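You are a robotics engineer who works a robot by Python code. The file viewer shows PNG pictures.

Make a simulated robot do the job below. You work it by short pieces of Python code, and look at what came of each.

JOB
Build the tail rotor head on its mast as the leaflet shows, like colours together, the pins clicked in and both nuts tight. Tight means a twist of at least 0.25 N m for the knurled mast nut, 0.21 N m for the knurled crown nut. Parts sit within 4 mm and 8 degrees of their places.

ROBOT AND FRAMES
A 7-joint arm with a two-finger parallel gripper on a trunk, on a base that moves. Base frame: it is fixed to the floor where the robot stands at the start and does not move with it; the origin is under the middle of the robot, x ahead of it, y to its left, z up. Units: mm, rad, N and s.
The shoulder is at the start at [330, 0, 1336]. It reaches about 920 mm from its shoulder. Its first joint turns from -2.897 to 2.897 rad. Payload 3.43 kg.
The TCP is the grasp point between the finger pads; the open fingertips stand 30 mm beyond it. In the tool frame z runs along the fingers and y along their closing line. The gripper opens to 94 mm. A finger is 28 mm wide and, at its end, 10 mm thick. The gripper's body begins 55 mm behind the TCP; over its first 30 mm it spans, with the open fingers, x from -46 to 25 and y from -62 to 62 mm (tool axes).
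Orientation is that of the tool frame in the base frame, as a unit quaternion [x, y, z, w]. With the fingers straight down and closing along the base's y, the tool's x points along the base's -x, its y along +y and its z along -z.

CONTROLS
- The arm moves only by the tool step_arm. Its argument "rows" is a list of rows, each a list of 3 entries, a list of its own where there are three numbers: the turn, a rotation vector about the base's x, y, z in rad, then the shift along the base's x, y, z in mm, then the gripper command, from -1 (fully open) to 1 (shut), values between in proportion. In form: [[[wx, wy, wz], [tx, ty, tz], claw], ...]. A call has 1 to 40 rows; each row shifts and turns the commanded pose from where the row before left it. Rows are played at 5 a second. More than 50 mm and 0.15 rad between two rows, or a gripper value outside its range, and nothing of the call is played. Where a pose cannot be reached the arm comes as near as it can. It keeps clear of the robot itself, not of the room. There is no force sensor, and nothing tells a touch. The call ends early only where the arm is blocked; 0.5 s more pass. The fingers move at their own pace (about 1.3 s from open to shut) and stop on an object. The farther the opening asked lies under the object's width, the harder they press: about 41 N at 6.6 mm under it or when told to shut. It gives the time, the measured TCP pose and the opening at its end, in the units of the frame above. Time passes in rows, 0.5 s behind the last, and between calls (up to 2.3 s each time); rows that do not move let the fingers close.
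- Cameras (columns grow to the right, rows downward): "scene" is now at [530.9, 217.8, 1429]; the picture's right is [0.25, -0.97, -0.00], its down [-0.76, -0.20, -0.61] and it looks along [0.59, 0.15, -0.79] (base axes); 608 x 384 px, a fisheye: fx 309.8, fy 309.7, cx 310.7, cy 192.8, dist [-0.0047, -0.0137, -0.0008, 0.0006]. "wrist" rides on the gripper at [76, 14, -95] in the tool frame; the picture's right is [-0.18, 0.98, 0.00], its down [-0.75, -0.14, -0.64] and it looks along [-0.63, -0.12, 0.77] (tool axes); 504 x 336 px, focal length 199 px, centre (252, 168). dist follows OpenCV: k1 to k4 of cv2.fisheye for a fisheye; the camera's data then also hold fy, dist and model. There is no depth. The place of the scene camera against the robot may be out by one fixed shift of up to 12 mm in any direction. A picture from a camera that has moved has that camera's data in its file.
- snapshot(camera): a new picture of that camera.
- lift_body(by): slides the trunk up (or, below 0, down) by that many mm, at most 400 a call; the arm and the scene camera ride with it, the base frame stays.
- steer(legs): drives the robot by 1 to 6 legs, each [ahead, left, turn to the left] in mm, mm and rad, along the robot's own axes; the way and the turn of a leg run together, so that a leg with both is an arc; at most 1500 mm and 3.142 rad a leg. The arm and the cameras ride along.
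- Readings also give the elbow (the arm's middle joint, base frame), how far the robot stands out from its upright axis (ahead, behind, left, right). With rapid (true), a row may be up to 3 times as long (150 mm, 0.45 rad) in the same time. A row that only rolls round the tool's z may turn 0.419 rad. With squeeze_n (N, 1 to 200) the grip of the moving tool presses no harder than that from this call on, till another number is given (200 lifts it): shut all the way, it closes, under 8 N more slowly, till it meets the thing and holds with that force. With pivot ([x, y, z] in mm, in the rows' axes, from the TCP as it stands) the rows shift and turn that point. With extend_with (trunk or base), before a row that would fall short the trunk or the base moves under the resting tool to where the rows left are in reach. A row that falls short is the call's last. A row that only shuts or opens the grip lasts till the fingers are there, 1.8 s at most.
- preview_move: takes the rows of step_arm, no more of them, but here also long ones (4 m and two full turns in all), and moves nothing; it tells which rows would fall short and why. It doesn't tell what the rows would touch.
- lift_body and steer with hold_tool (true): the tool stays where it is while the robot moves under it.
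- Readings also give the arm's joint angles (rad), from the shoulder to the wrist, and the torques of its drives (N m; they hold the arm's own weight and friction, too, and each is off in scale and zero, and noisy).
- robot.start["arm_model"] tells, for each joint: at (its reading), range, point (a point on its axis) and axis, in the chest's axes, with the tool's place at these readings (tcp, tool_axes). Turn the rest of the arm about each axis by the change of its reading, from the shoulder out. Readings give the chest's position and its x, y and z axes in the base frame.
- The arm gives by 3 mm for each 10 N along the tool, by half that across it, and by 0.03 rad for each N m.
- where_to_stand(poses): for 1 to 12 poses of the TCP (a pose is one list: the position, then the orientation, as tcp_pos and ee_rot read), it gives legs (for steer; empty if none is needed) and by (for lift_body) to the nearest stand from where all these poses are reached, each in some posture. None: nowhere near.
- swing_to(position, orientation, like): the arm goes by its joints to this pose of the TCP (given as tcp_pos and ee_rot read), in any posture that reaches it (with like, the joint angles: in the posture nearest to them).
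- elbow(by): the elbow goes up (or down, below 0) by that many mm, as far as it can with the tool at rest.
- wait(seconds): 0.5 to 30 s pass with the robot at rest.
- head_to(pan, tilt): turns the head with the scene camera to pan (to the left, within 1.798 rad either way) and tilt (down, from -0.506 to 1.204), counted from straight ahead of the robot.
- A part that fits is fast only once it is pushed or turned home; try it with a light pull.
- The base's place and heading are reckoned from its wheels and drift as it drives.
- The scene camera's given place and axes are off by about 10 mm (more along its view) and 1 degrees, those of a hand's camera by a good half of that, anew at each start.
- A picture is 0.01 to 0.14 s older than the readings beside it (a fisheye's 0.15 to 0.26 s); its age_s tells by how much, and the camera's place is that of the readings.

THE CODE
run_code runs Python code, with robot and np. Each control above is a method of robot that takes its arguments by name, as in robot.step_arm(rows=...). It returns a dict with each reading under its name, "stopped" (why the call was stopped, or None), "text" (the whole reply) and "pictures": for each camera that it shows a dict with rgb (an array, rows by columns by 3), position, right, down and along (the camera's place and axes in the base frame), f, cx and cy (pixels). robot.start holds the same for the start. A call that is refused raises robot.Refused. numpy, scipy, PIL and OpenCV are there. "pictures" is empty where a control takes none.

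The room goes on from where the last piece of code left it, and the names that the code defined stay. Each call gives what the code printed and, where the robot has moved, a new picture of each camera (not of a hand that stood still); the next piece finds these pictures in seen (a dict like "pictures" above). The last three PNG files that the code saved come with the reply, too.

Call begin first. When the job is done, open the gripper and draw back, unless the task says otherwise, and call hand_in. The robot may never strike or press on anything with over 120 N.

Request:
begin()

```text
The code runs in /workdir/runs/start0.
time_s: 0.0
tcp_pos: [642.6, -264.5, 1119.3]
ee_rot: [-0.001, 1.0, 0.0, 0.0]
width: 94.2
joint angles: [1.686, 1.232, -1.414, 2.328, 1.421, -1.913, 0.588]
joint torques: [-3.48, 19.24, 8.71, 1.27, -0.76, -0.1, 0.14]
elbow: [328.6, -354.3, 1219.4]
trunk travel left (down, up): [-531.0, 79.0]
robot x, y, heading: [1.6, -3.0, 0.003]
stands out: [691.0, 450.0, 334.0, 434.0]
chest position: [330.6, 0.5, 1335.0]
chest axes: [[1.0, 0.0, -0.0001], [0.0, 1.0, 0.0001], [0.0001, -0.0001, 1.0]]
head pan, tilt: [0.251, 0.911]
at 0 s; pictures: scene, wrist
```

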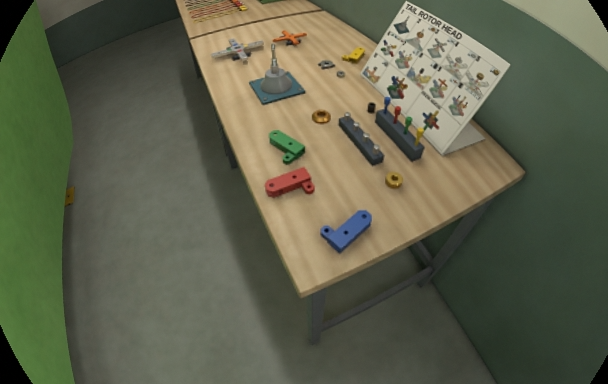

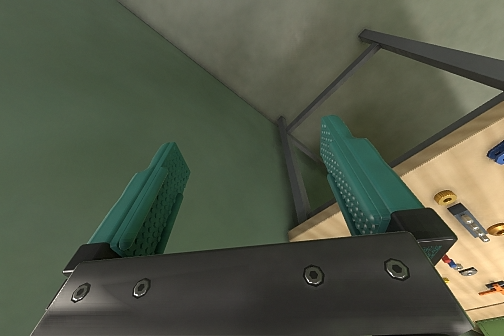

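```python
import cv2, pprint, time
from PIL import Image
s=robot.start
for k,v in s.items():
    if k!='pictures':
        print(k, ':', v)
for k,p in s['pictures'].items():
    print(k, {a:b for a,b in p.items() if a!='rgb'})
im=s['pictures']['scene']['rgb']
Image.fromarray(im[0:260,170:540]).resize((370*4,260*4),Image.BICUBIC).save('a.png')
```

```text
stopped : None
text : time_s: 0.0
tcp_pos: [642.6, -264.5, 1119.3]
ee_rot: [-0.001, 1.0, 0.0, 0.0]
width: 94.2
joint angles: [1.686, 1.232, -1.414, 2.328, 1.421, -1.913, 0.588]
joint torques: [-3.48, 19.24, 8.71, 1.27, -0.76, -0.1, 0.14]
elbow: [328.6, -354.3, 1219.4]
trunk travel left (down, up): [-531.0, 79.0]
robot x, y, heading: [1.6, -3.0, 0.003]
stands out: [691.0, 450.0, 334.0, 434.0]
chest position: [330.6, 0.5, 1335.0]
chest axes: [[1.0, 0.0, -0.0001], [0.0, 1.0, 0.0001], [0.0001, -0.0001, 1.0]]
head pan, tilt: [0.251, 0.911]
time_s : 0.0
tcp_pos : [642.6, -264.5, 1119.3]
ee_rot : [-0.001, 1.0, 0.0, 0.0]
width : 94.2
joint angles : [1.686, 1.232, -1.414, 2.328, 1.421, -1.913, 0.588]
joint torques : [-3.48, 19.24, 8.71, 1.27, -0.76, -0.1, 0.14]
elbow : [328.6, -354.3, 1219.4]
trunk travel left (down, up) : [-531.0, 79.0]
robot x, y, heading : [1.6, -3.0, 0.003]
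stands out : [691.0, 450.0, 334.0, 434.0]
chest position : [330.6, 0.5, 1335.0]
chest axes : [[1.0, 0.0, -0.0001], [0.0, 1.0, 0.0001], [0.0001, -0.0001, 1.0]]
head pan, tilt : [0.251, 0.911]
arm_model : {'at': [1.68651, 1.2322, -1.41441, 2.32827, 1.42122, -1.91236, 0.58887], 'range': [[-2.86234, 2.86234], [-1.15192, 2.16421], [-2.56563, 2.56563], [0.03491, 2.56563], [-2.86234, 2.86234], [-2.00713, 2.00713], [-3.00197, 3.00197]], 'point': [[-0.2, 0.1, 100.3], [-0.2, 0.1, 0.3], [-12.3, -104.2, -36.7], [-4.0, -353.7, -117.4], [100.7, -328.4, -87.4], [311.8, -265.0, -12.4], [311.8, -265.0, -82.4]], 'axis': [[0.0001, -0.0001, -1.0], [-0.9933, 0.1154, -0.0001], [-0.1088, -0.937, -0.3321], [-0.1928, -0.3078, 0.9317], [0.7834, 0.5235, 0.335], [0.5556, -0.8314, 0.0002], [0.0002, -0.0001, -1.0]], 'slides': [False, False, False, False, False, False, False], 'tcp': [311.9, -265.0, -217.4], 'tool_axes': [[-1.0, -0.0003, -0.0002], [-0.0003, 1.0, -0.0001], [0.0002, -0.0001, -1.0]]}
scene {'position': array([ 530.9,  217.8, 1429. ]), 'right': array([ 2.491e-01, -9.685e-01, -1.000e-04]), 'down': array([-0.7649, -0.1967, -0.6133]), 'along': array([ 0.594 ,  0.1529, -0.7898]), 'f': 309.8, 'cx': 310.7, 'cy': 192.8, 'fy': 309.7, 'dist': array([-0.0047, -0.0137, -0.0008,  0.0006]), 'model': 'fisheye', 'age_s': 0.157}
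wrist {'position': array([ 565.3, -251.3, 1213.8]), 'right': array([ 1.841e-01,  9.829e-01, -9.000e-04]), 'down': array([ 0.7536, -0.1407,  0.6421]), 'along': array([ 0.631 , -0.1189, -0.7667]), 'f': 198.8, 'cx': 252.0, 'cy': 168.0, 'age_s': 0.107}
at 0 s; pictures: a.png
```

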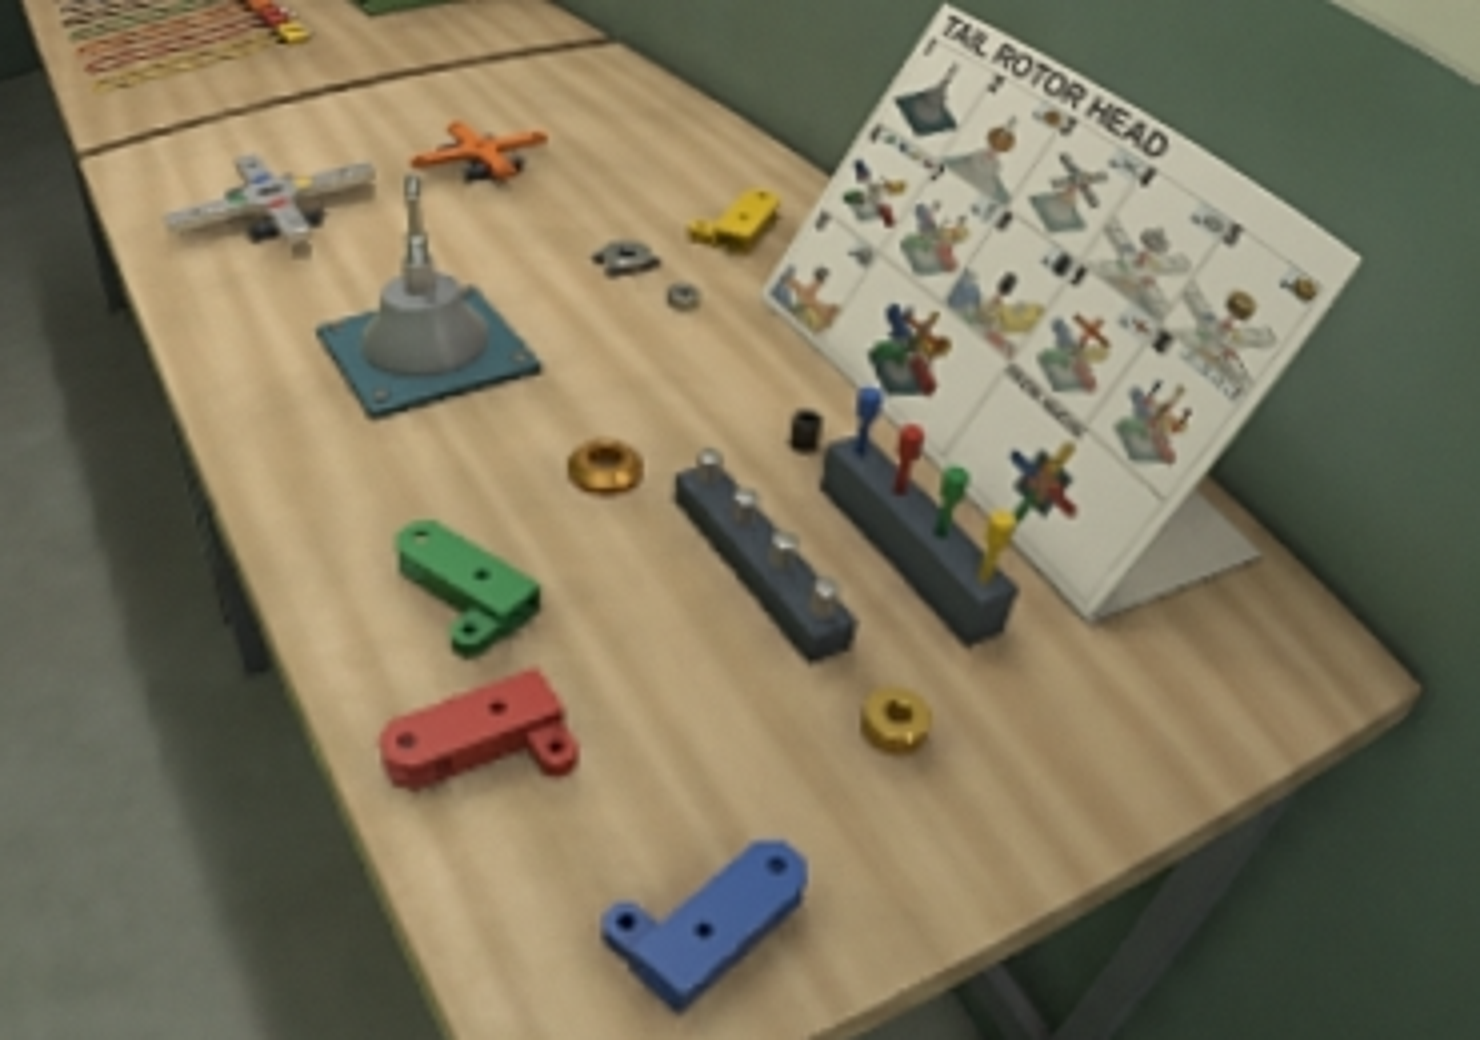

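```python
from scipy.spatial.transform import Rotation as Rot
from scipy.optimize import least_squares
np.set_printoptions(precision=3,suppress=True,linewidth=150)
def camR(p):
    M=np.stack([p['right'],p['down'],p['along']],1)
    u,_,vt=np.linalg.svd(M); return u@vt
def ray(p,u,v):
    if p.get('model')=='fisheye':
        x=(u-p['cx'])/p['f']; y=(v-p['cy'])/p['fy']; td=np.hypot(x,y); t=td; k=p['dist']
        for _ in range(20):
            t=td/(1+k[0]*t**2+k[1]*t**4+k[2]*t**6+k[3]*t**8)
        d=np.array([np.sin(t)*x/max(td,1e-9),np.sin(t)*y/max(td,1e-9),np.cos(t)])
    else:
        d=np.array([(u-p['cx'])/p['f'],(v-p['cy'])/p['f'],1.]); d/=np.linalg.norm(d)
    return np.array(p['position'],float),camR(p)@d
def proj(p,X):
    X=np.asarray(X,float); c=(X-p['position'])@camR(p)
    if p.get('model')=='fisheye':
        r=np.hypot(c[...,0],c[...,1]); t=np.arctan2(r,c[...,2]); k=p['dist']
        td=t*(1+k[0]*t**2+k[1]*t**4+k[2]*t**6+k[3]*t**8)
        return np.stack([p['cx']+p['f']*td*c[...,0]/np.maximum(r,1e-9),p['cy']+p['fy']*td*c[...,1]/np.maximum(r,1e-9)],-1)
    return np.stack([p['cx']+p['f']*c[...,0]/c[...,2],p['cy']+p['f']*c[...,1]/c[...,2]],-1)
def onz(p,u,v,z):
    o,d=ray(p,u,v); return o+d*(z-o[2])/d[2]
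def tri(obs):
    A=np.zeros((3,3));b=np.zeros(3)
    for p,u,v in obs:
        o,d=ray(p,u,v); M=np.eye(3)-np.outer(d,d); A+=M;b+=M@o
    X=np.linalg.solve(A,b)
    return X,[ (proj(p,X)-[u,v]).round(1) for p,u,v in obs]
S0=s['pictures']['scene'];W0=s['pictures']['wrist']
print(tri([(S0,394,179),(W0,446,197)]))
print(tri([(S0,524,172),(W0,289,232)]))
print(tri([(S0,321,116),(W0,498,229)]))
```

```text
(array([1016.281,  145.282,  890.633]), [array([-1. ,  2.3]), array([-0.1,  2.4])])
(array([1154.836, -244.069,  870.845]), [array([-3. ,  5.4]), array([-0.6,  5.9])])
(array([1206.623,  364.096,  883.871]), [array([-0.8,  1.8]), array([0. , 1.9])])
at 0 s; pictures: none, as the robot has not moved
```

```python
for n,(u,v) in dict(c1=(303,294),c2=(524,172),c3=(190,38),c4=(322,11),blue=(346,233),red=(290,183),green=(287,146),nut=(394,181),cone=(321,117),mast=(277,88),hub=(238,52),spider=(290,40),yel=(354,56),w1=(326,65),w2=(341,74),sleeve=(371,111),pinr1=(343,125),pinr2=(378,161),lr1=(380,120),lr2=(417,156),leaf1=(361,75),leaf2=(443,154)).items():
    print(n,onz(S0,u,v,875))
print('floor', [onz(S0,u,v,0) for u,v in [(316,343),(75,380),(63,230),(70,150),(40,70),(70,200),(500,380),(432,280)]])
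ims=[]
for pan,tilt in [(1.2,0.7),(0.5,0.4),(-0.8,0.7),(1.79,0.9)]:
    r=robot.head_to(pan=pan,tilt=tilt)
    p=r['pictures'].get('scene') or robot.snapshot(camera='scene')['pictures']['scene']
    ims.append(p['rgb']); print(p['position'])
Image.fromarray(np.vstack([np.hstack(ims[:2]),np.hstack(ims[2:])])).save('a.png')
```

```text
c1 [713.038 279.503 875.   ]
c2 [1176.804 -258.135  875.   ]
c3 [1718.456 1124.501  875.   ]
c4 [2158.075  573.865  875.   ]
blue [863.432 227.734 875.   ]
red [963.51  378.847 875.   ]
green [1081.13   422.869  875.   ]
nut [1031.896  140.721  875.   ]
cone [1221.653  365.028  875.   ]
mast [1339.614  539.428  875.   ]
hub [1577.446  792.912  875.   ]
spider [1725.295  616.295  875.   ]
yel [1641.539  329.8    875.   ]
w1 [1533.921  418.173  875.   ]
w2 [1482.902  353.458  875.   ]
sleeve [1292.066  227.693  875.   ]
pinr1 [1202.49   297.387  875.   ]
pinr2 [1087.734  186.4    875.   ]
lr1 [1256.265  197.125  875.   ]
lr2 [1135.524   85.264  875.   ]
leaf1 [1498.15  284.54  875.  ]
leaf2 [1166.12    10.519  875.   ]
floor [array([780.576, 257.497,   0.   ]), array([  85.636, 1386.443,    0.   ]), array([ 871.24 , 2055.677,    0.   ]), array([1540.236, 2659.645,    0.   ]), array([3031.784, 5651.845,    0.   ]), array([1102.21 , 2184.036,    0.   ]), array([ 714.022, -689.961,    0.   ]), array([1211.693, -249.727,    0.   ])]
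[ 480.6  293.4 1450. ]
[ 545.4  251.2 1483.4]
[ 515.8  119.1 1449.8]
[ 422.1  285.2 1430.1]
at 8 s; pictures: scene, wrist, a.png
```

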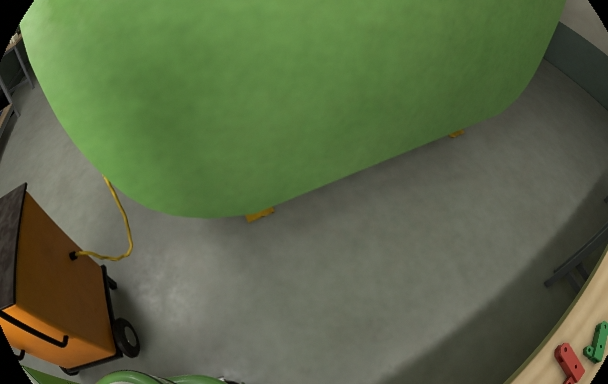

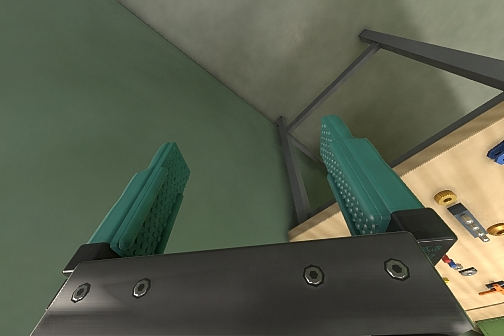

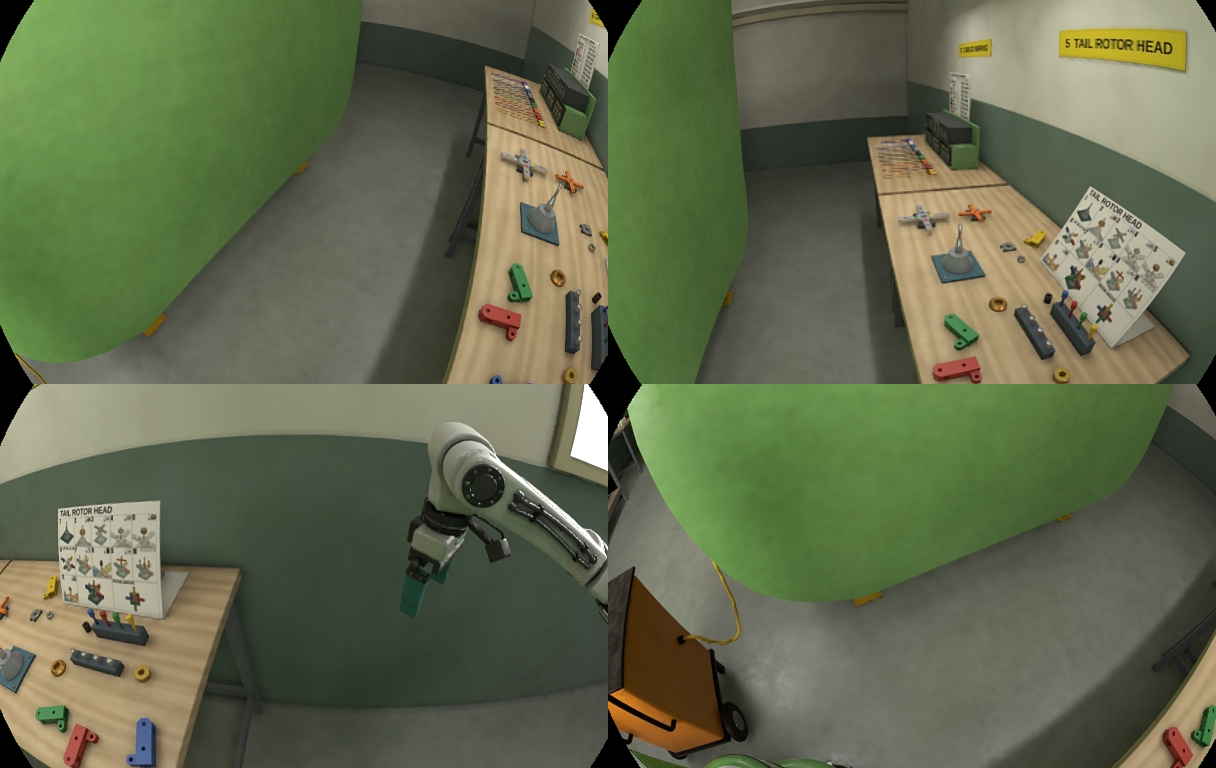

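```python
c1=np.array([713,280.]); ea=np.array([.766,.643]); eb=np.array([.643,-.766])
def ab(X): 
    X=np.asarray(X); return np.array([(X[:2]-c1)@ea,(X[:2]-c1)@eb,X[2]])
P=seen['scene']
for u,v in [(260,214),(457,134),(135,355),(115,285),(75,372),(547,284)]:
    print((u,v),ab(onz(P,u,v,0)))
print(ab(onz(P,25,185,700)),ab(P['position']))
ims=[];PS=[]
for pan,tilt in [(0,1.2),(1.79,1.2),(0.9,0.1),(1.79,0.2)]:
    r=robot.head_to(pan=pan,tilt=tilt)
    p=r['pictures'].get('scene') or robot.snapshot(camera='scene')['pictures']['scene']
    ims.append(p['rgb']); PS.append(p)
Image.fromarray(np.vstack([np.hstack(ims[:2]),np.hstack(ims[2:])])).save('a.png')
def P3(a,b,z): 
    xy=c1+a*ea+b*eb; return np.array([xy[0],xy[1],z])
poses=[list(P3(a,b,z))+[0,1,0,0] for a,b,z in [(82,136,900),(647,204,1050),(647,204,900),(992,163,900),(991,393,900),(743,558,900),(155,311,900)]]
print(robot.where_to_stand(poses=poses)['text'])
```

```text
(260, 214) [  -19.576 -1196.136     0.   ]
(457, 134) [ 1583.24  -1192.668     0.   ]
(135, 355) [-931.572 -694.498    0.   ]
(115, 285) [ -961.185 -1121.031     0.   ]
(75, 372) [-1364.707  -699.375     0.   ]
(547, 284) [1234.702   68.019    0.   ]
[-1089.063 -1349.412   700.   ] [-219.486 -191.032 1430.1  ]
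legs: [[825.0, 675.0, 0.0]]
by: -200.0
at 15 s; pictures: scene, wrist, a.png
```

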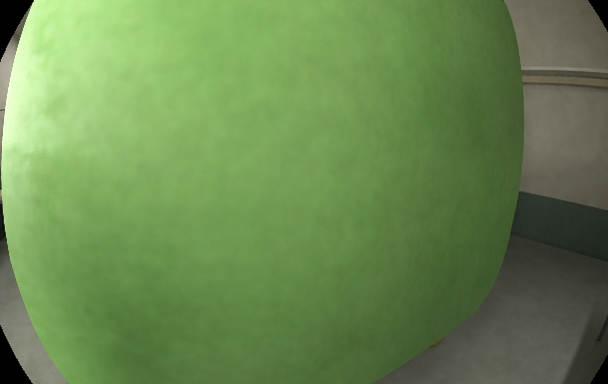

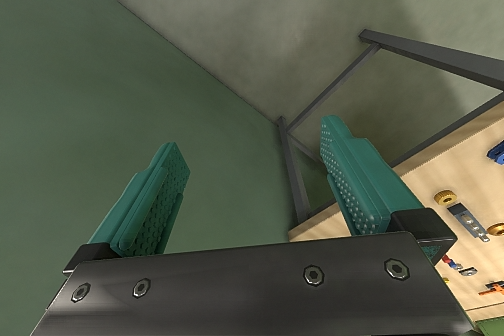

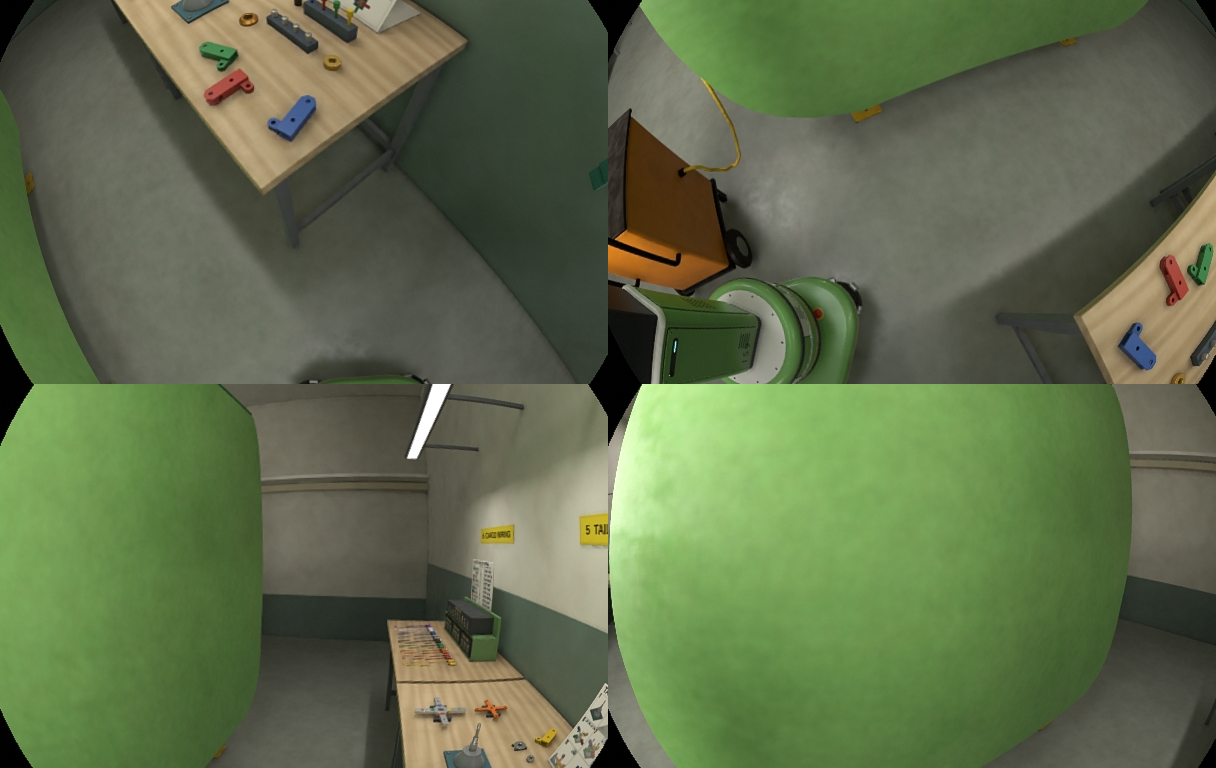

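```python
for z in (100,200,300):
    print(z,[onz(PS[1],u,v,z).round() for u,v in [(252,310),(245,370),(215,278),(150,278),(240,283)]],[onz(PS[0],u,v,z).round() for u,v in [(305,382),(360,376),(425,380)]])
def abd(d): return np.array([d[:2]@ea,d[:2]@eb,d[2]])
for p,(u,v) in [(PS[2],(262,150)),(PS[2],(262,250)),(PS[2],(255,320)),(PS[3],(523,130)),(PS[3],(2,170)),(PS[3],(490,295))]:
    o,d=ray(p,u,v); o=ab(o); d=abd(d)
    print(o,d,[ (o+d*(a-o[0])/d[0]).round() for a in ((1600,1800,2000) if d[0]>0 else (-500,-700,-900))])
Image.fromarray(PS[1]['rgb']).resize((1216,768),Image.BICUBIC).save('a.png')
print([ab(onz(PS[1],u,v,0)).round() for u,v in [(135,267),(143,255),(118,200),(80,296),(260,120),(460,44),(390,318)]])
```

```text
100 [array([193., 189., 100.]), array([223., -75., 100.]), array([  0., 279., 100.]), array([-311.,  184.,  100.]), array([114., 288., 100.])] [array([183., 219., 100.]), array([203.,  -8., 100.]), array([ 152., -295.,  100.])]
200 [array([211., 194., 200.]), array([239., -50., 200.]), array([ 33., 277., 200.]), array([-255.,  190.,  200.]), array([138., 285., 200.])] [array([208., 217., 200.]), array([227.,   8., 200.]), array([ 179., -257.,  200.])]
300 [array([229., 200., 300.]), array([254., -24., 300.]), array([ 66., 276., 300.]), array([-198.,  195.,  300.]), array([162., 283., 300.])] [array([233., 215., 300.]), array([250.,  23., 300.]), array([ 206., -220.,  300.])]
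[-145.565 -133.029 1519.6  ] [ 0.935 -0.352  0.041] [array([1600., -790., 1595.]), array([1800., -866., 1604.]), array([2000., -941., 1613.])]
[-145.565 -133.029 1519.6  ] [ 0.897 -0.344 -0.277] [array([1600., -802.,  980.]), array([1800., -879.,  918.]), array([2000., -956.,  856.])]
[-145.565 -133.029 1519.6  ] [ 0.805 -0.344 -0.484] [array([1600., -879.,  469.]), array([1800., -964.,  349.]), array([ 2000., -1050.,   229.])]
[-197.407 -209.712 1507.2  ] [ 0.95  -0.31   0.032] [array([1600., -797., 1568.]), array([1800., -862., 1575.]), array([2000., -927., 1582.])]
[-197.407 -209.712 1507.2  ] [-0.431 -0.902 -0.043] [array([-500., -843., 1477.]), array([ -700., -1262.,  1457.]), array([ -900., -1681.,  1436.])]
[-197.407 -209.712 1507.2  ] [ 0.836 -0.303 -0.458] [array([1600., -862.,  521.]), array([1800., -934.,  412.]), array([ 2000., -1007.,   302.])]
[array([-959., -704.,    0.]), array([-891., -743.,    0.]), array([ -955., -1109.,     0.]), array([-1388.,  -696.,     0.]), array([  -30., -1164.,     0.]), array([ 1568., -1199.,     0.]), array([58., 52.,  0.])]
at 15 s; pictures: a.png
```

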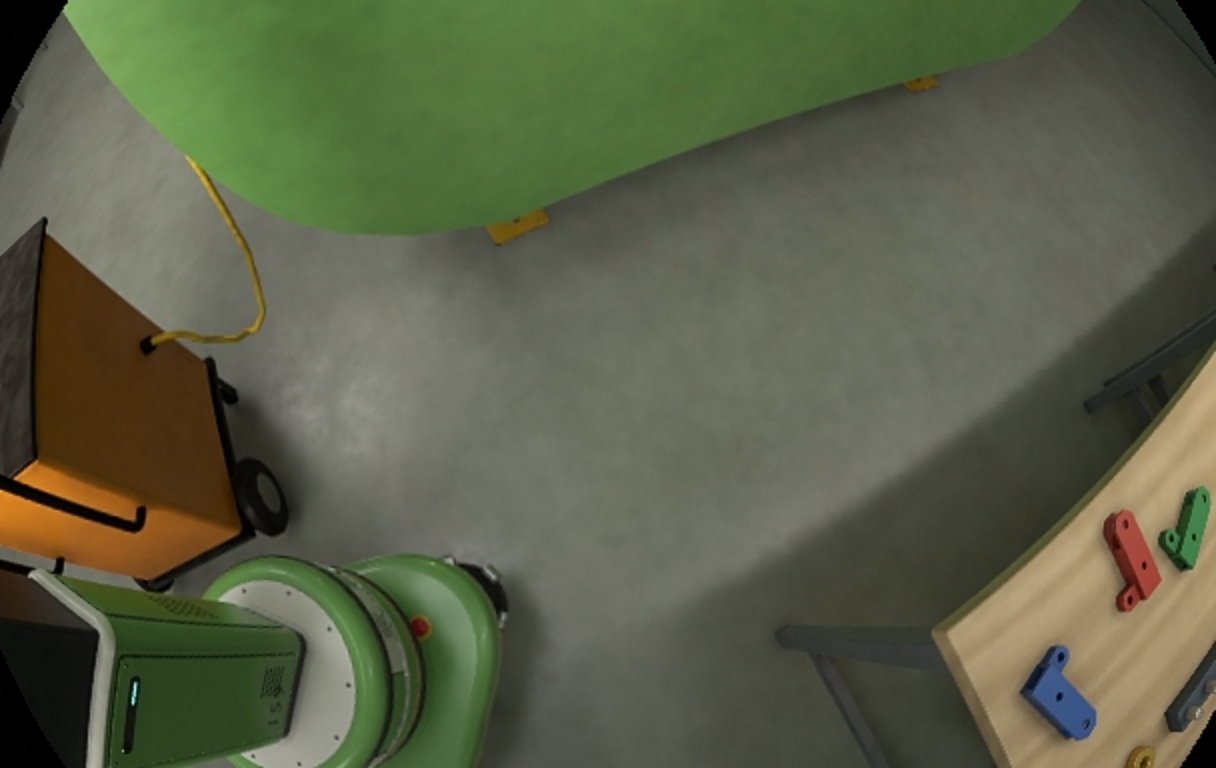

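```python
G0=seen['scene']
robot.lift_body(by=60)
r=robot.steer(legs=[[150,150,0]])
print(r['text'])
G1=robot.snapshot(camera='scene')['pictures']['scene']
def hp(im):
    g=im.astype(np.float32).mean(2); g=np.log(g+5)
    return cv2.GaussianBlur(g,(0,0),1.5)-cv2.GaussianBlur(g,(0,0),8)
h0,h1=hp(G0['rgb']),hp(G1['rgb'])
def samp(h,uv): return cv2.remap(h,uv[...,0].astype(np.float32),uv[...,1].astype(np.float32),cv2.INTER_LINEAR)
for z0 in (700,1000,1300):
  out=[]
  for a0 in (-200,100,400,700,1000):
    A,Z=np.meshgrid(np.linspace(a0-150,a0+150,50),np.linspace(z0-150,z0+150,50))
    best=[]
    for b in range(-1300,-700,10):
        X=np.concatenate([c1+A[...,None]*ea+b*eb,Z[...,None]],-1)
        i0=samp(h0,proj(G0,X));i1=samp(h1,proj(G1,X))
        best.append((np.corrcoef(i0.ravel(),i1.ravel())[0,1].round(2),b))
    out.append((a0,)+tuple(map(float,max(best))))
  print(z0,out)
```

```text
time_s: 18.8
tcp_pos: [789.6, -119.0, 1180.2]
ee_rot: [0.0, 1.0, 0.0, 0.0]
width: 94.2
joint angles: [1.688, 1.227, -1.415, 2.328, 1.417, -1.916, 0.588]
joint torques: [-2.99, 18.85, 8.51, 1.12, -0.67, -0.02, 0.04]
elbow: [474.1, -205.5, 1276.6]
trunk travel left (down, up): [-593.0, 17.0]
robot x, y, heading: [150.9, 144.7, -0.005]
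stands out: [691.0, 450.0, 306.0, 434.0]
chest position: [478.7, 147.4, 1397.0]
chest axes: [[1.0, -0.0025, -0.0001], [0.0025, 1.0, 0.0001], [0.0001, -0.0001, 1.0]]
head pan, tilt: [1.698, 0.202]
numpy/lib/_function_base_impl.py:3065: RuntimeWarning: invalid value encountered in divide
  c /= stddev[:, None]
numpy/lib/_function_base_impl.py:3066: RuntimeWarning: invalid value encountered in divide
  c /= stddev[None, :]
700 [(-200, 0.18, -1020.0), (100, 0.31, -940.0), (400, 0.56, -920.0), (700, 0.72, -920.0), (1000, 0.84, -920.0)]
1000 [(-200, 0.63, -920.0), (100, 0.62, -920.0), (400, 0.72, -910.0), (700, 0.8, -910.0), (1000, 0.88, -920.0)]
1300 [(-200, 0.49, -920.0), (100, 0.64, -920.0), (400, 0.74, -910.0), (700, 0.83, -920.0), (1000, 0.87, -900.0)]
at 19 s; pictures: scene, wrist
```

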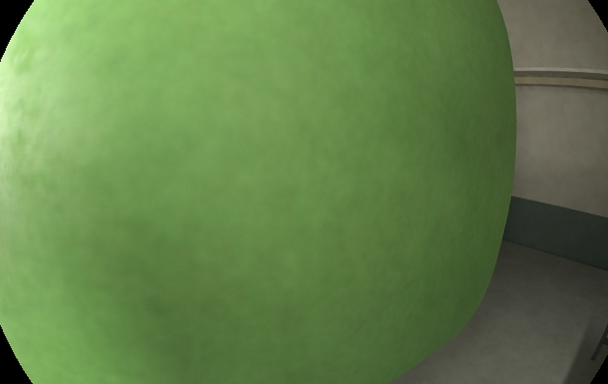

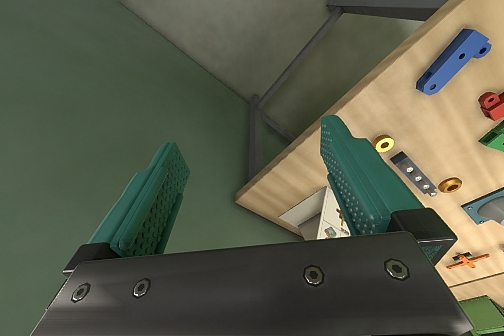

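```python
AM=s['arm_model']; q0=np.array(AM['at']); QR=np.array(AM['range']); AP=np.array(AM['point']); AX=np.array(AM['axis']); AX/=np.linalg.norm(AX,axis=1)[:,None]
T0=np.array(AM['tcp']); R0=np.array(AM['tool_axes']).T
def fk(q,full=False):
    R=np.eye(3);t=np.zeros(3); pts=[]
    for i in range(7):
        pts.append(R@AP[i]+t)
        Ri=Rot.from_rotvec(AX[i]*(q[i]-q0[i])).as_matrix()
        t=t+R@(AP[i]-Ri@AP[i]); R=R@Ri
    if full: return R@T0+t,R@R0,np.array(pts)
    return R@T0+t,R@R0
def Rdown(yaw): return Rot.from_rotvec([0,0,yaw]).as_matrix()@np.diag([-1.,1,-1])
def ik(p,R,qi,w=1.0):
    mid=QR.mean(1); hw=(QR[:,1]-QR[:,0])/2
    def f(q):
        t,Rq=fk(q); return np.r_[(t-p),300*Rot.from_matrix(Rq@R.T).as_rotvec(),w*((q-mid)/hw)[:6]**3]
    r=least_squares(f,np.clip(qi,QR[:,0]+1e-3,QR[:,1]-1e-3),bounds=(QR[:,0],QR[:,1]))
    return r.x,np.linalg.norm(r.fun[:6])
for xy in [(220,50),(300,90),(300,-100),(400,0),(500,0),(600,0),(650,0),(700,0)]:
    for dz in (-520,-420,-320,-220):
        q,e=ik(np.array([xy[0],xy[1],dz]),Rdown(0),q0)
        print(xy,dz,q.round(2),round(e,1),fk(q,True)[2][3].round())
```

```text
(220, 50) -520 [ 1.32  0.9  -2.57  2.3   0.44 -1.5   1.4 ] 1.2 [  86. -257. -256.]
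(220, 50) -420 [ 1.39  0.86 -2.41  2.57  0.55 -1.82  1.37] 0.0 [  72. -253. -264.]
(220, 50) -320 [ 1.13  0.86 -1.95  2.57  0.97 -2.01  1.46] 64.8 [ 147. -232. -252.]
(220, 50) -220 [ 0.74  2.16 -1.93  2.57  1.88 -0.92  1.55] 90.4 [ 256. -186.  197.]
(300, 90) -520 [ 0.98  0.94 -2.3   2.13  0.65 -1.43  1.47] 0.0 [ 180. -221. -240.]
(300, 90) -420 [ 0.87  1.22 -2.21  2.39  0.87 -1.44  1.68] 0.0 [ 243. -241. -147.]
(300, 90) -320 [ 0.83  1.47 -2.    2.56  1.15 -1.43  1.79] 0.0 [ 274. -247.  -52.]
(300, 90) -220 [ 0.79  1.15 -1.42  2.57  1.49 -2.01  1.73] 19.8 [ 265. -216. -147.]
(300, -100) -520 [ 1.57  0.96 -2.3   2.13  0.67 -1.41  0.88] 0.0 [  29. -290. -232.]
(300, -100) -420 [ 1.47  1.24 -2.2   2.38  0.88 -1.42  1.07] 0.0 [  64. -338. -142.]
(300, -100) -320 [ 1.43  1.48 -2.    2.56  1.16 -1.42  1.17] 0.0 [  84. -360.  -50.]
(300, -100) -220 [ 1.41  1.15 -1.42  2.57  1.48 -2.01  1.12] 17.2 [  92. -329. -148.]
(400, 0) -520 [ 1.08  0.91 -2.06  1.91  0.79 -1.42  1.05] 0.0 [ 161. -234. -241.]
(400, 0) -420 [ 1.02  1.23 -2.03  2.15  1.03 -1.4   1.26] 0.0 [ 209. -275. -139.]
(400, 0) -320 [ 1.    1.46 -1.89  2.3   1.28 -1.41  1.34] 0.0 [ 227. -291.  -51.]
(400, 0) -220 [ 1.02  1.63 -1.66  2.36  1.55 -1.47  1.34] 0.0 [ 226. -296.   19.]
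(500, 0) -520 [ 0.82  0.91 -1.79  1.56  0.9  -1.39  0.88] 0.0 [ 224. -186. -233.]
(500, 0) -420 [ 0.84  1.22 -1.87  1.8   1.15 -1.38  1.06] 0.0 [ 258. -231. -137.]
(500, 0) -320 [ 0.84  1.45 -1.8   1.95  1.37 -1.41  1.13] 0.0 [ 271. -250.  -54.]
(500, 0) -220 [ 0.86  1.61 -1.65  2.    1.58 -1.48  1.14] 0.0 [ 271. -256.   13.]
(600, 0) -520 [ 0.46  0.94 -1.48  1.02  0.98 -1.33  0.61] 0.0 [ 287. -100. -215.]
(600, 0) -420 [ 0.59  1.2  -1.69  1.34  1.23 -1.38  0.8 ] 0.0 [ 305. -161. -140.]
(600, 0) -320 [ 0.64  1.41 -1.71  1.5   1.42 -1.43  0.89] 0.0 [ 316. -188.  -62.]
(600, 0) -220 [ 0.65  1.59 -1.63  1.56  1.59 -1.51  0.91] 0.0 [ 317. -196.    4.]
(650, 0) -520 [ 0.11  1.14 -1.77  0.4   1.57 -1.09  0.34] 4.4 [ 335.   -0. -163.]
(650, 0) -420 [ 0.41  1.18 -1.55  0.99  1.23 -1.38  0.61] 0.0 [ 330. -102. -140.]
(650, 0) -320 [ 0.49  1.39 -1.64  1.2   1.43 -1.45  0.72] 0.0 [ 339. -140.  -69.]
(650, 0) -220 [ 0.52  1.57 -1.61  1.27  1.58 -1.53  0.76] 0.0 [ 341. -151.   -3.]
(700, 0) -520 [ 0.11  1.16 -1.79  0.4   1.57 -1.04  0.35] 43.1 [ 338.    0. -156.]
(700, 0) -420 [ 0.1   1.28 -1.71  0.4   1.57 -1.23  0.32] 12.7 [ 356.   -0. -110.]
(700, 0) -320 [ 0.24  1.36 -1.47  0.69  1.36 -1.47  0.45] 0.0 [362. -50. -74.]
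(700, 0) -220 [ 0.31  1.53 -1.54  0.84  1.52 -1.57  0.53] 0.0 [364. -78. -13.]
at 19 s; pictures: none, as the robot has not moved
```

```python
def base(r): return np.array(r['robot x, y, heading'])
def leg_to(r,a,b):
    B=base(r); d=P3(a,b,0)[:2]-B[:2]; c,s_=np.cos(B[2]),np.sin(B[2])
    return [float(c*d[0]+s_*d[1]),float(-s_*d[0]+c*d[1]),0.]
r=robot.steer(legs=[leg_to(r,-420,-340),[0,0,-0.868]])
print(r['text'])
r=robot.head_to(pan=1.2,tilt=1.0)
```

```text
time_s: 22.2
tcp_pos: [385.4, -387.0, 1179.8]
ee_rot: [0.418, 0.909, 0.0, 0.001]
width: 94.2
joint angles: [1.688, 1.227, -1.414, 2.328, 1.417, -1.915, 0.586]
joint torques: [-3.98, 19.24, 8.3, 2.14, -0.78, -0.05, 0.09]
elbow: [114.9, -205.6, 1275.8]
trunk travel left (down, up): [-593.0, 17.0]
robot x, y, heading: [173.7, 273.0, -0.865]
stands out: [691.0, 450.0, 340.0, 434.0]
chest position: [383.7, 22.7, 1397.2]
chest axes: [[0.6508, -0.7593, -0.0001], [0.7593, 0.6508, 0.0001], [0.0, -0.0002, 1.0]]
head pan, tilt: [1.698, 0.202]
at 24 s; pictures: scene, wrist
```

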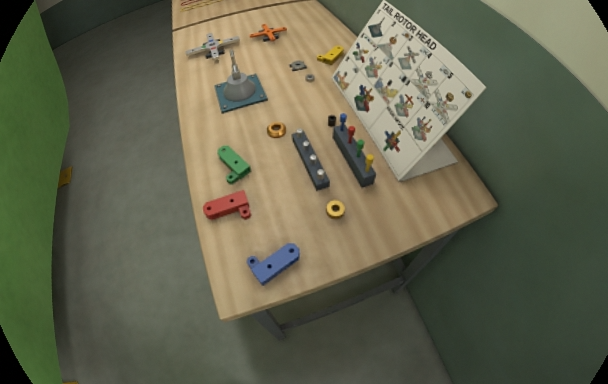

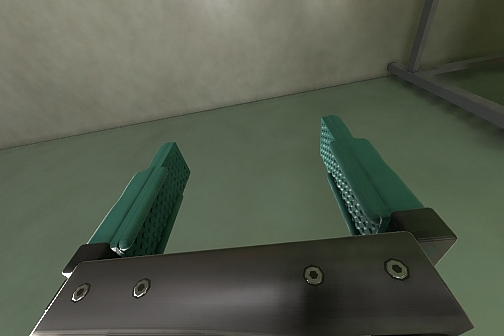

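```python
P=seen['scene']
for u,v in [(221,318),(172,30),(196,200),(497,204)]: print(ab(onz(P,u,v,875)))
print('leg',ab(onz(P,281,338,0)), 'chock',ab(onz(P,65,178,0)))
print(tri([(S0,303,294),(P,221,318)]),tri([(S0,524,172),(P,497,204)]),tri([(S0,190,38),(P,172,30)]))
print(ab(np.r_[base(r)[:2],0]))
```

```text
[  8.691  -9.213 875.   ]
[1308.338  -31.176  875.   ]
[300.177  -4.355 875.   ]
[ 19.732 702.502 875.   ]
leg [44.145 46.443  0.   ] chock [ 1538.389 -1264.16      0.   ]
(array([709.595, 281.26 , 896.2  ]), [array([-1.7, -2.3]), array([1.4, 2.3])]) (array([1161.995, -240.106,  891.534]), [array([-1.3, -1.4]), array([1.3, 1.8])]) (array([1565.203, 1008.76 ,  949.712]), [array([-0.4, -0.6]), array([0.4, 0.6])])
[-417.605 -341.408    0.   ]
at 24 s; pictures: none, as the robot has not moved
```

```python
r=robot.steer(legs=[leg_to(r,400,-360)])
print(r['text'])
r=robot.head_to(pan=-0.35,tilt=0.75)
P=robot.snapshot(camera='scene')['pictures']['scene']
Image.fromarray(P['rgb']).resize((1520,960),Image.BICUBIC).save('a.png')
```

```text
time_s: 28.5
tcp_pos: [996.4, 152.4, 1178.2]
ee_rot: [0.421, 0.907, 0.001, 0.0]
width: 94.2
joint angles: [1.688, 1.227, -1.415, 2.328, 1.417, -1.916, 0.588]
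joint torques: [-3.16, 19.14, 8.62, 1.5, -0.71, -0.08, 0.08]
elbow: [721.9, 335.2, 1275.5]
trunk travel left (down, up): [-593.0, 17.0]
robot x, y, heading: [785.8, 812.4, -0.864]
stands out: [691.0, 450.0, 332.0, 434.0]
chest position: [997.8, 561.6, 1397.3]
chest axes: [[0.6448, -0.7644, -0.0001], [0.7644, 0.6448, 0.0003], [-0.0001, -0.0003, 1.0]]
head pan, tilt: [1.201, 1.002]
at 31 s; pictures: scene, wrist, a.png
```

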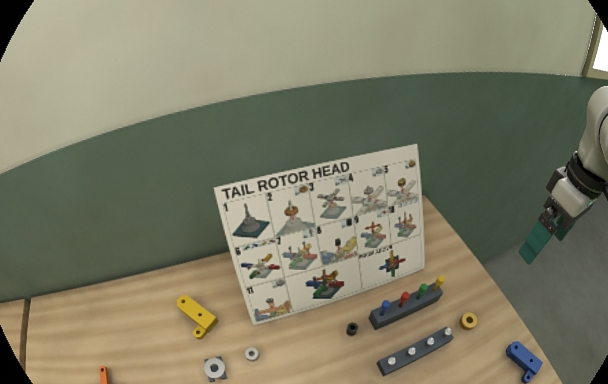

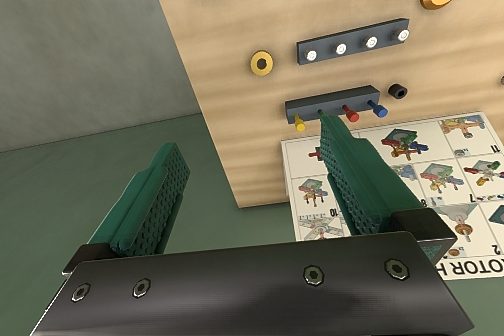

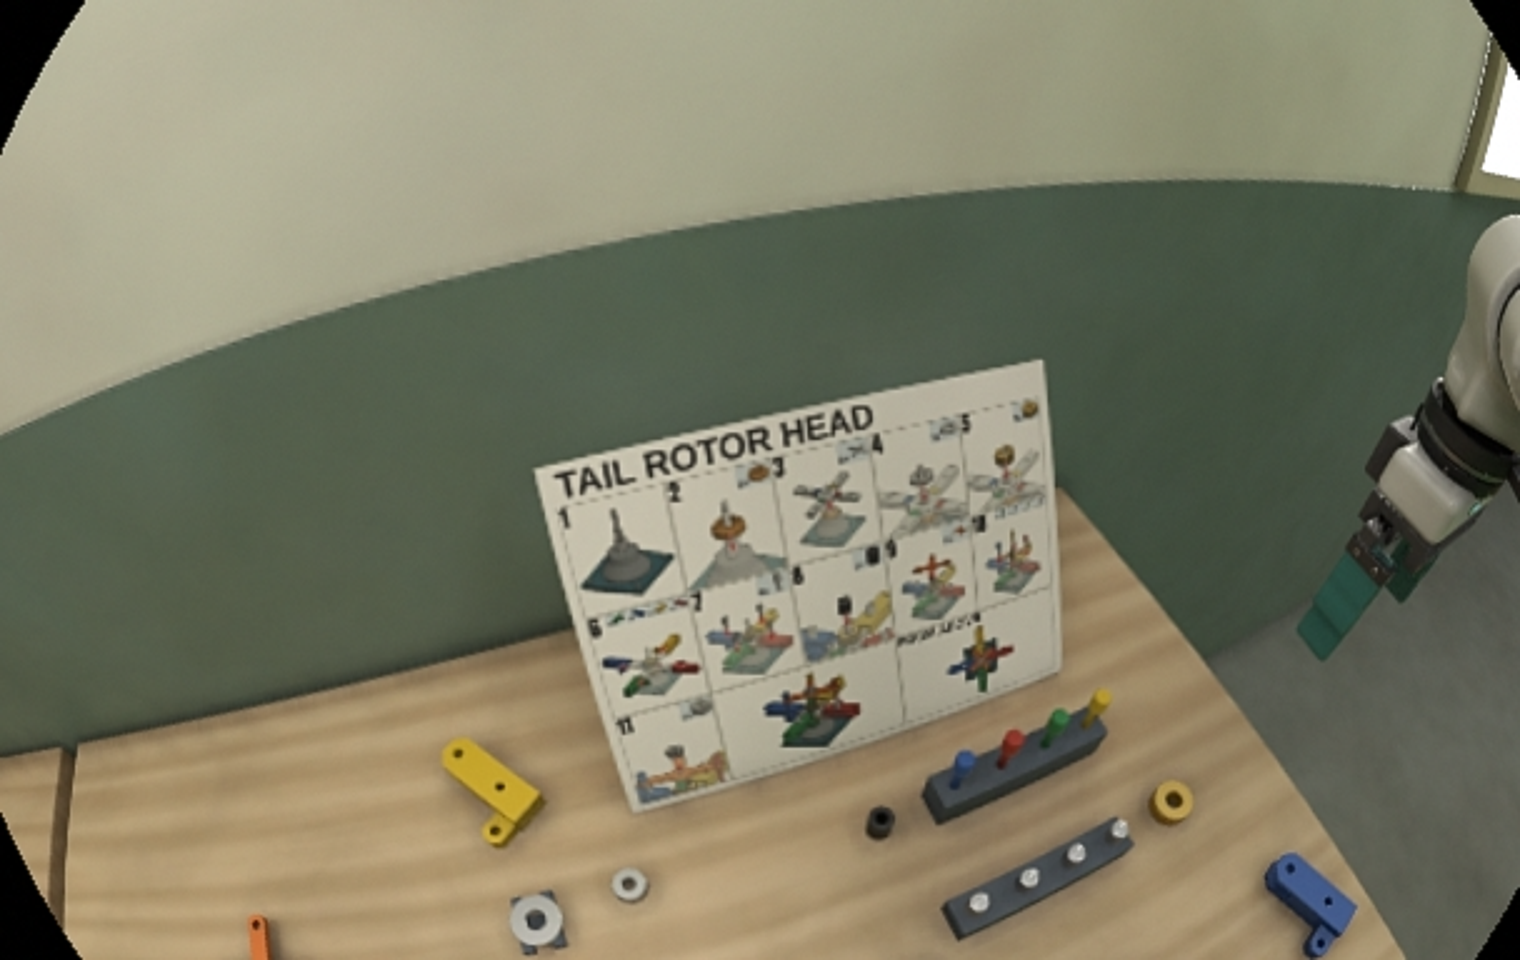

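```python
TH=np.arctan2(eb[1],eb[0]); RW=Rot.from_rotvec([0,0,TH]).as_matrix(); OW=np.array([713.,280,0])
def toW(X): return (np.asarray(X,float)-OW)@RW
def toB(X): return np.asarray(X,float)@RW.T+OW
def picW(p):
    q=dict(p); q['position']=toW(p['position'])
    for k in ('right','down','along'): q[k]=np.asarray(p[k])@RW
    return q
class St: pass
ST=St(); ST.g=-1.0; ST.log=[]
def upd(r):
    ST.r=r; ST.p=toW(r['tcp_pos']); ST.R=RW.T@Rot.from_quat(r['ee_rot']).as_matrix(); ST.w=r['width']; ST.q=np.array(r['joint angles']); ST.tau=np.array(r['joint torques'])
    if r.get('stopped'): print('STOPPED:',r['stopped'])
    return r
def yawof(R): return float(np.arctan2(-R[1,0],-R[0,0]))
def show():
    print('p',ST.p.round(1),'yaw',round(np.degrees(yawof(ST.R)),1),'z-axis',ST.R[:,2].round(3),'w',ST.w,'q',ST.q.round(2),'t',ST.r['time_s'])
def snap(cam='wrist'):
    r=robot.snapshot(camera=cam)
    if 'tcp_pos' in r: upd(r)
    p=picW(r['pictures'][cam]); p['tp']=ST.p.copy(); p['tR']=ST.R.copy(); p['w']=ST.w; p['cam']=cam
    return p
r=robot.snapshot(camera='wrist'); print(r['text']); print(r.keys())
upd(robot.wait(seconds=0.5)); show()
Pw=snap('wrist'); Ps=snap('scene')
print(tri([(Pw,281,141),(Ps,424,269)]),tri([(Pw,484,111),(Ps,254,324)]),tri([(Pw,261,62),(Ps,469,320)]))
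S0w=picW(S0)
for a_,b_ in [((406,1),(214,187)),((510,65),(417,144)),((361,75),(254,324)),((443,154),(424,269))]:
    print(tri([(S0w,)+a_,(Ps,)+b_]))
```

```text
taken
dict_keys(['stopped', 'text', 'taken', 'pictures'])
p [ 279.9  135.  1178.2] yaw 0.2 z-axis [-0.001  0.002 -1.   ] w 94.2 q [ 1.69  1.23 -1.42  2.33  1.42 -1.92  0.59] t 31.1
(array([446.534, 168.536, 895.838]), [array([ 0.1, -0.9]), array([-0.1, -0.8])]) (array([458.394, 584.127, 886.175]), [array([ 0.1, -0.2]), array([-0. , -0.2])]) (array([278.72 , 148.898, 904.261]), [array([-0.2, -2.3]), array([-0.6, -1.3])])
(array([ 624.403,  581.989, 1149.736]), [array([-2.4,  1.8]), array([ 0.5, -5.7])])
(array([ 609.294,  153.82 , 1152.46 ]), [array([-1.9,  1.7]), array([ 0.3, -3.1])])
(array([469.034, 579.598, 890.878]), [array([-3.6,  1.1]), array([ 0.4, -5.8])])
(array([458.086, 160.252, 896.075]), [array([-4.7,  2. ]), array([ 0.2, -5.5])])
at 31 s; pictures: scene, wrist
```

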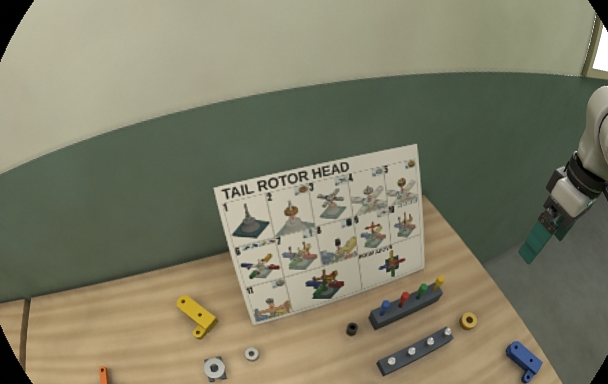

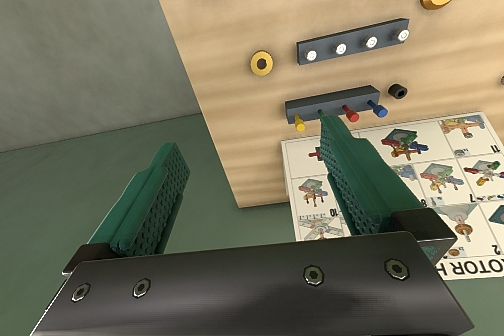

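```python
def mkrows(p0,R0_,p1,R1,g,v=30.,w=0.12,nmin=1):
    dp=(np.asarray(p1,float)-p0); rv=Rot.from_matrix(R1@R0_.T).as_rotvec()
    n=int(max(nmin,np.ceil(np.linalg.norm(dp)/v),np.ceil(np.linalg.norm(rv)/w)))
    return [[(RW@rv/n).tolist(),(RW@dp/n).tolist(),float(g)] for _ in range(n)]
def play(rows,**kw):
    r=None
    for i in range(0,len(rows),40):
        r=upd(robot.step_arm(rows=rows[i:i+40],**kw))
        if r.get('stopped'): break
    return r
def go(p=None,R=None,g=None,v=30.,w=0.12,**kw):
    if g is not None: ST.g=g
    p=ST.p if p is None else np.asarray(p,float); R=ST.R if R is None else R
    r=play(mkrows(ST.p,ST.R,p,R,ST.g,v,w),**kw)
    ST.err=ST.p-p; ST.rerr=Rot.from_matrix(ST.R@R.T).as_rotvec()
    return r
def prev(p,R):
    return robot.preview_move(rows=mkrows(ST.p,ST.R,p,R,ST.g,100,0.4))['text']
def Rt(yaw,pitch=0.,roll=0.):
    return Rot.from_rotvec([0,0,yaw]).as_matrix()@Rot.from_rotvec([0,-pitch,0]).as_matrix()@Rot.from_rotvec([roll,0,0]).as_matrix()@np.diag([-1.,1,-1])
CAMT=np.array([76.,14,-95])
L0=np.array([452.,584,890]); Lu=np.array([-12/416,-1,0.]); Lv=np.array([0.5,0,0.866]); Ln=np.array([-0.866,0.025,0.5])
R_=Rt(0,np.radians(25))
tgt=L0+210*Lu+150*Lv
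pc=tgt+230*Ln+60*Lv
pt=pc-R_@CAMT; print(pt, (pt-L0)@Ln)
print(prev(pt,R_))
r=go(pt,R_); print(r['text']); print(ST.err,ST.rerr)
```

```text
[ 460.79  365.75 1132.88] 108.37110789535592
every row is in reach
time_s: 33.5
tcp_pos: [1288.2, 161.1, 1134.6]
ee_rot: [0.414, 0.884, -0.093, 0.195]
width: 94.2
joint angles: [1.105, 1.203, -1.684, 2.264, 0.817, -1.541, 1.136]
joint torques: [-3.11, 18.88, 8.75, 2.98, -1.21, 0.17, 0.14]
elbow: [894.3, 229.6, 1261.2]
joints allow a turn about the tool's z of: [2.443, -3.84]
trunk travel left (down, up): [-593.0, 17.0]
robot x, y, heading: [785.6, 812.3, -0.866]
stands out: [849.0, 450.0, 332.0, 367.0]
chest position: [997.7, 561.2, 1396.4]
chest axes: [[0.6447, -0.7645, -0.0001], [0.7645, 0.6447, 0.0001], [0.0, -0.0002, 1.0]]
head pan, tilt: [-0.351, 0.749]
[ 0.093 -1.637  1.72 ] [-0.003  0.001 -0.004]
at 33 s; pictures: scene, wrist
```

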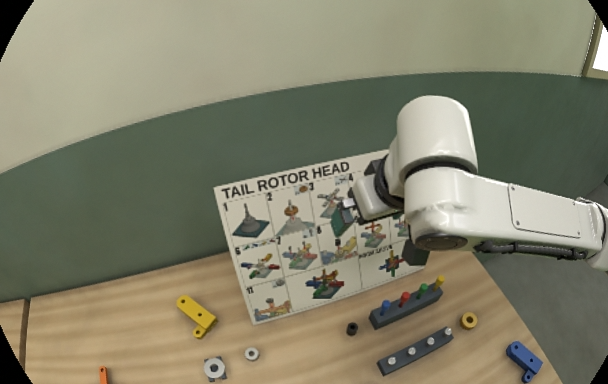

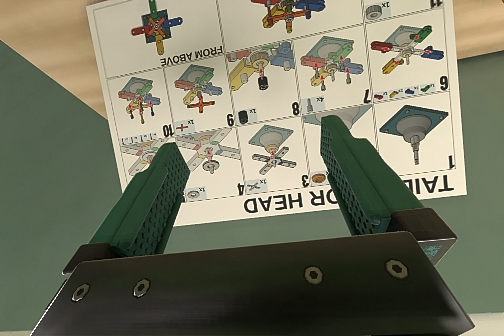

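```python
A1=snap()
go(ST.p+[-50,-50,-40]); A2=snap()
sift=cv2.SIFT_create(contrastThreshold=0.02)
def gripmask(p):
    m=np.full((336,504),255,np.uint8)
    cv2.fillPoly(m,[np.array([[20,336],[55,262],[82,235],[160,135],[182,135],[197,175],[175,250],[345,232],[313,150],[316,110],[342,110],[435,200],[465,238],[445,270],[485,336]])],0)
    return m
def feats(p,up=2):
    g=cv2.resize(cv2.cvtColor(p['rgb'],cv2.COLOR_RGB2GRAY),None,fx=up,fy=up,interpolation=cv2.INTER_CUBIC)
    m=cv2.resize(gripmask(p),None,fx=up,fy=up,interpolation=cv2.INTER_NEAREST)
    k,d=sift.detectAndCompute(g,m); return (np.array([x.pt for x in k])+0.5)/up-0.5,d
def match(a,b,ratio=0.75):
    ms=cv2.BFMatcher().knnMatch(a[1],b[1],k=2)
    return np.array([(m.queryIdx,m.trainIdx) for m,n in ms if m.distance<ratio*n.distance])
f1,f2=feats(A1),feats(A2); m=match(f1,f2)
H,inl=cv2.findHomography(f1[0][m[:,0]],f2[0][m[:,1]],cv2.RANSAC,1.0); m=m[inl.ravel()>0]
X=np.array([tri([(A1,*f1[0][i]),(A2,*f2[0][j])])[0] for i,j in m]); c=X.mean(0); n=np.linalg.svd(X-c)[2][2]; n*=np.sign(n[2])
print(len(X),c,n,((X-c)@n).std(),(c-L0)@Ln)
def onplane(p,u,v,c,n):
    o,d=ray(p,u,v); return o+d*((c-o)@n)/(d@n)
print(onplane(A1,467,194,c,n),onplane(A1,86,6,c,n))
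```

```text
456 [ 528.352  400.249 1004.724] [-0.877  0.005  0.481] 1.0313117484762382 -13.353117345455402
[ 601.863  581.309 1136.789] [456.162 167.523 875.6  ]
at 35 s; pictures: scene, wrist
```

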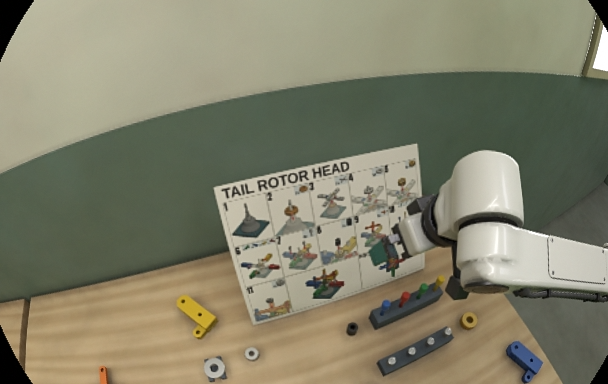

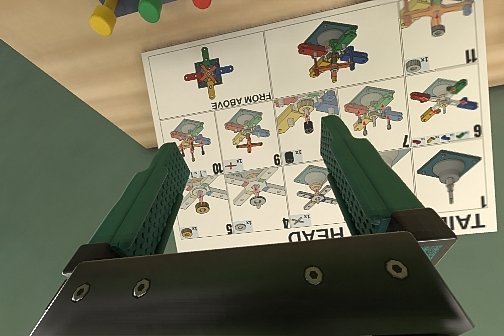

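```python
Lc,Ln=c,n; Lu=np.cross([0,0,1.],Ln); Lu/=np.linalg.norm(Lu); Lu*=-np.sign(Lu[1]); Ld=np.cross(Lu,Ln); Ld*=-np.sign(Ld[2])
LT=onplane(A1,467,194,c,n)
CR=A1['tR'].T@camR(A1); CT=A1['tR'].T@(A1['position']-A1['tp']); print(CR,CT)
def leafpose(u,v,phi,clear=25,px=(245,70)):
    R_=Rt(0,np.radians(phi)); tgt=LT+u*Lu+v*Ld
    d=R_@CR@np.array([(px[0]-252)/198.8,(px[1]-168)/198.8,1])
    tips=np.array([[x,y,30] for x in(-14,14) for y in (-58,58)]+[[-46,0,-55]])
    mn=((tips-CT)@R_.T@Ln).min()
    dist=clear-mn; pc=tgt-d*dist/(-d@Ln)
    return pc-R_@CT,R_,pc
def rect(p,u0,u1,v0,v1,k=6):
    U,V=np.meshgrid(np.arange(u0,u1,1/k),np.arange(v0,v1,1/k))
    uv=proj(p,LT+U[...,None]*Lu+V[...,None]*Ld).astype(np.float32)
    return cv2.remap(p['rgb'],uv[...,0],uv[...,1],cv2.INTER_LANCZOS4)
LP={}
us=[48,129,210,291,372]
for j,(v,phi) in enumerate([(80,55),(165,55)]):
    for u in (us if j==0 else us[::-1]):
        pt,R_,pc=leafpose(u,v,phi)
        if j==0 and u==48: print(pt,pc); go(pt+40*Ln,R_)
        if pc[2]<1030: print('low',pc); break
        go(pt,R_); LP[(j,u)]=snap()
    print(pt,pc,ST.err)
for j,v in enumerate([80,165]):
    ims=[rect(LP[(j,u)],u-46,u+46,v-48,v+48,5.5) for u in us if (j,u) in LP]
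    ims.append(ims[-1]*0)
    Image.fromarray(np.vstack([np.hstack(ims[:3]),np.hstack(ims[3:6])])).save('ab'[j]+'.png')
```

```text
[[-0.187 -0.754 -0.63 ]
 [ 0.982 -0.143 -0.12 ]
 [ 0.    -0.641  0.767]] [ 77.327  13.71  -94.495]
[ 536.321  531.893 1135.59 ] [ 414.563  545.603 1126.448]
[ 534.476  207.898 1135.59 ] [ 412.718  221.608 1126.448] [-1.656  0.519 -0.69 ]
[ 495.427  532.126 1061.074] [ 373.669  545.836 1051.932] [-1.623  0.457 -0.774]
at 47 s; pictures: scene, wrist, a.png, b.png
```

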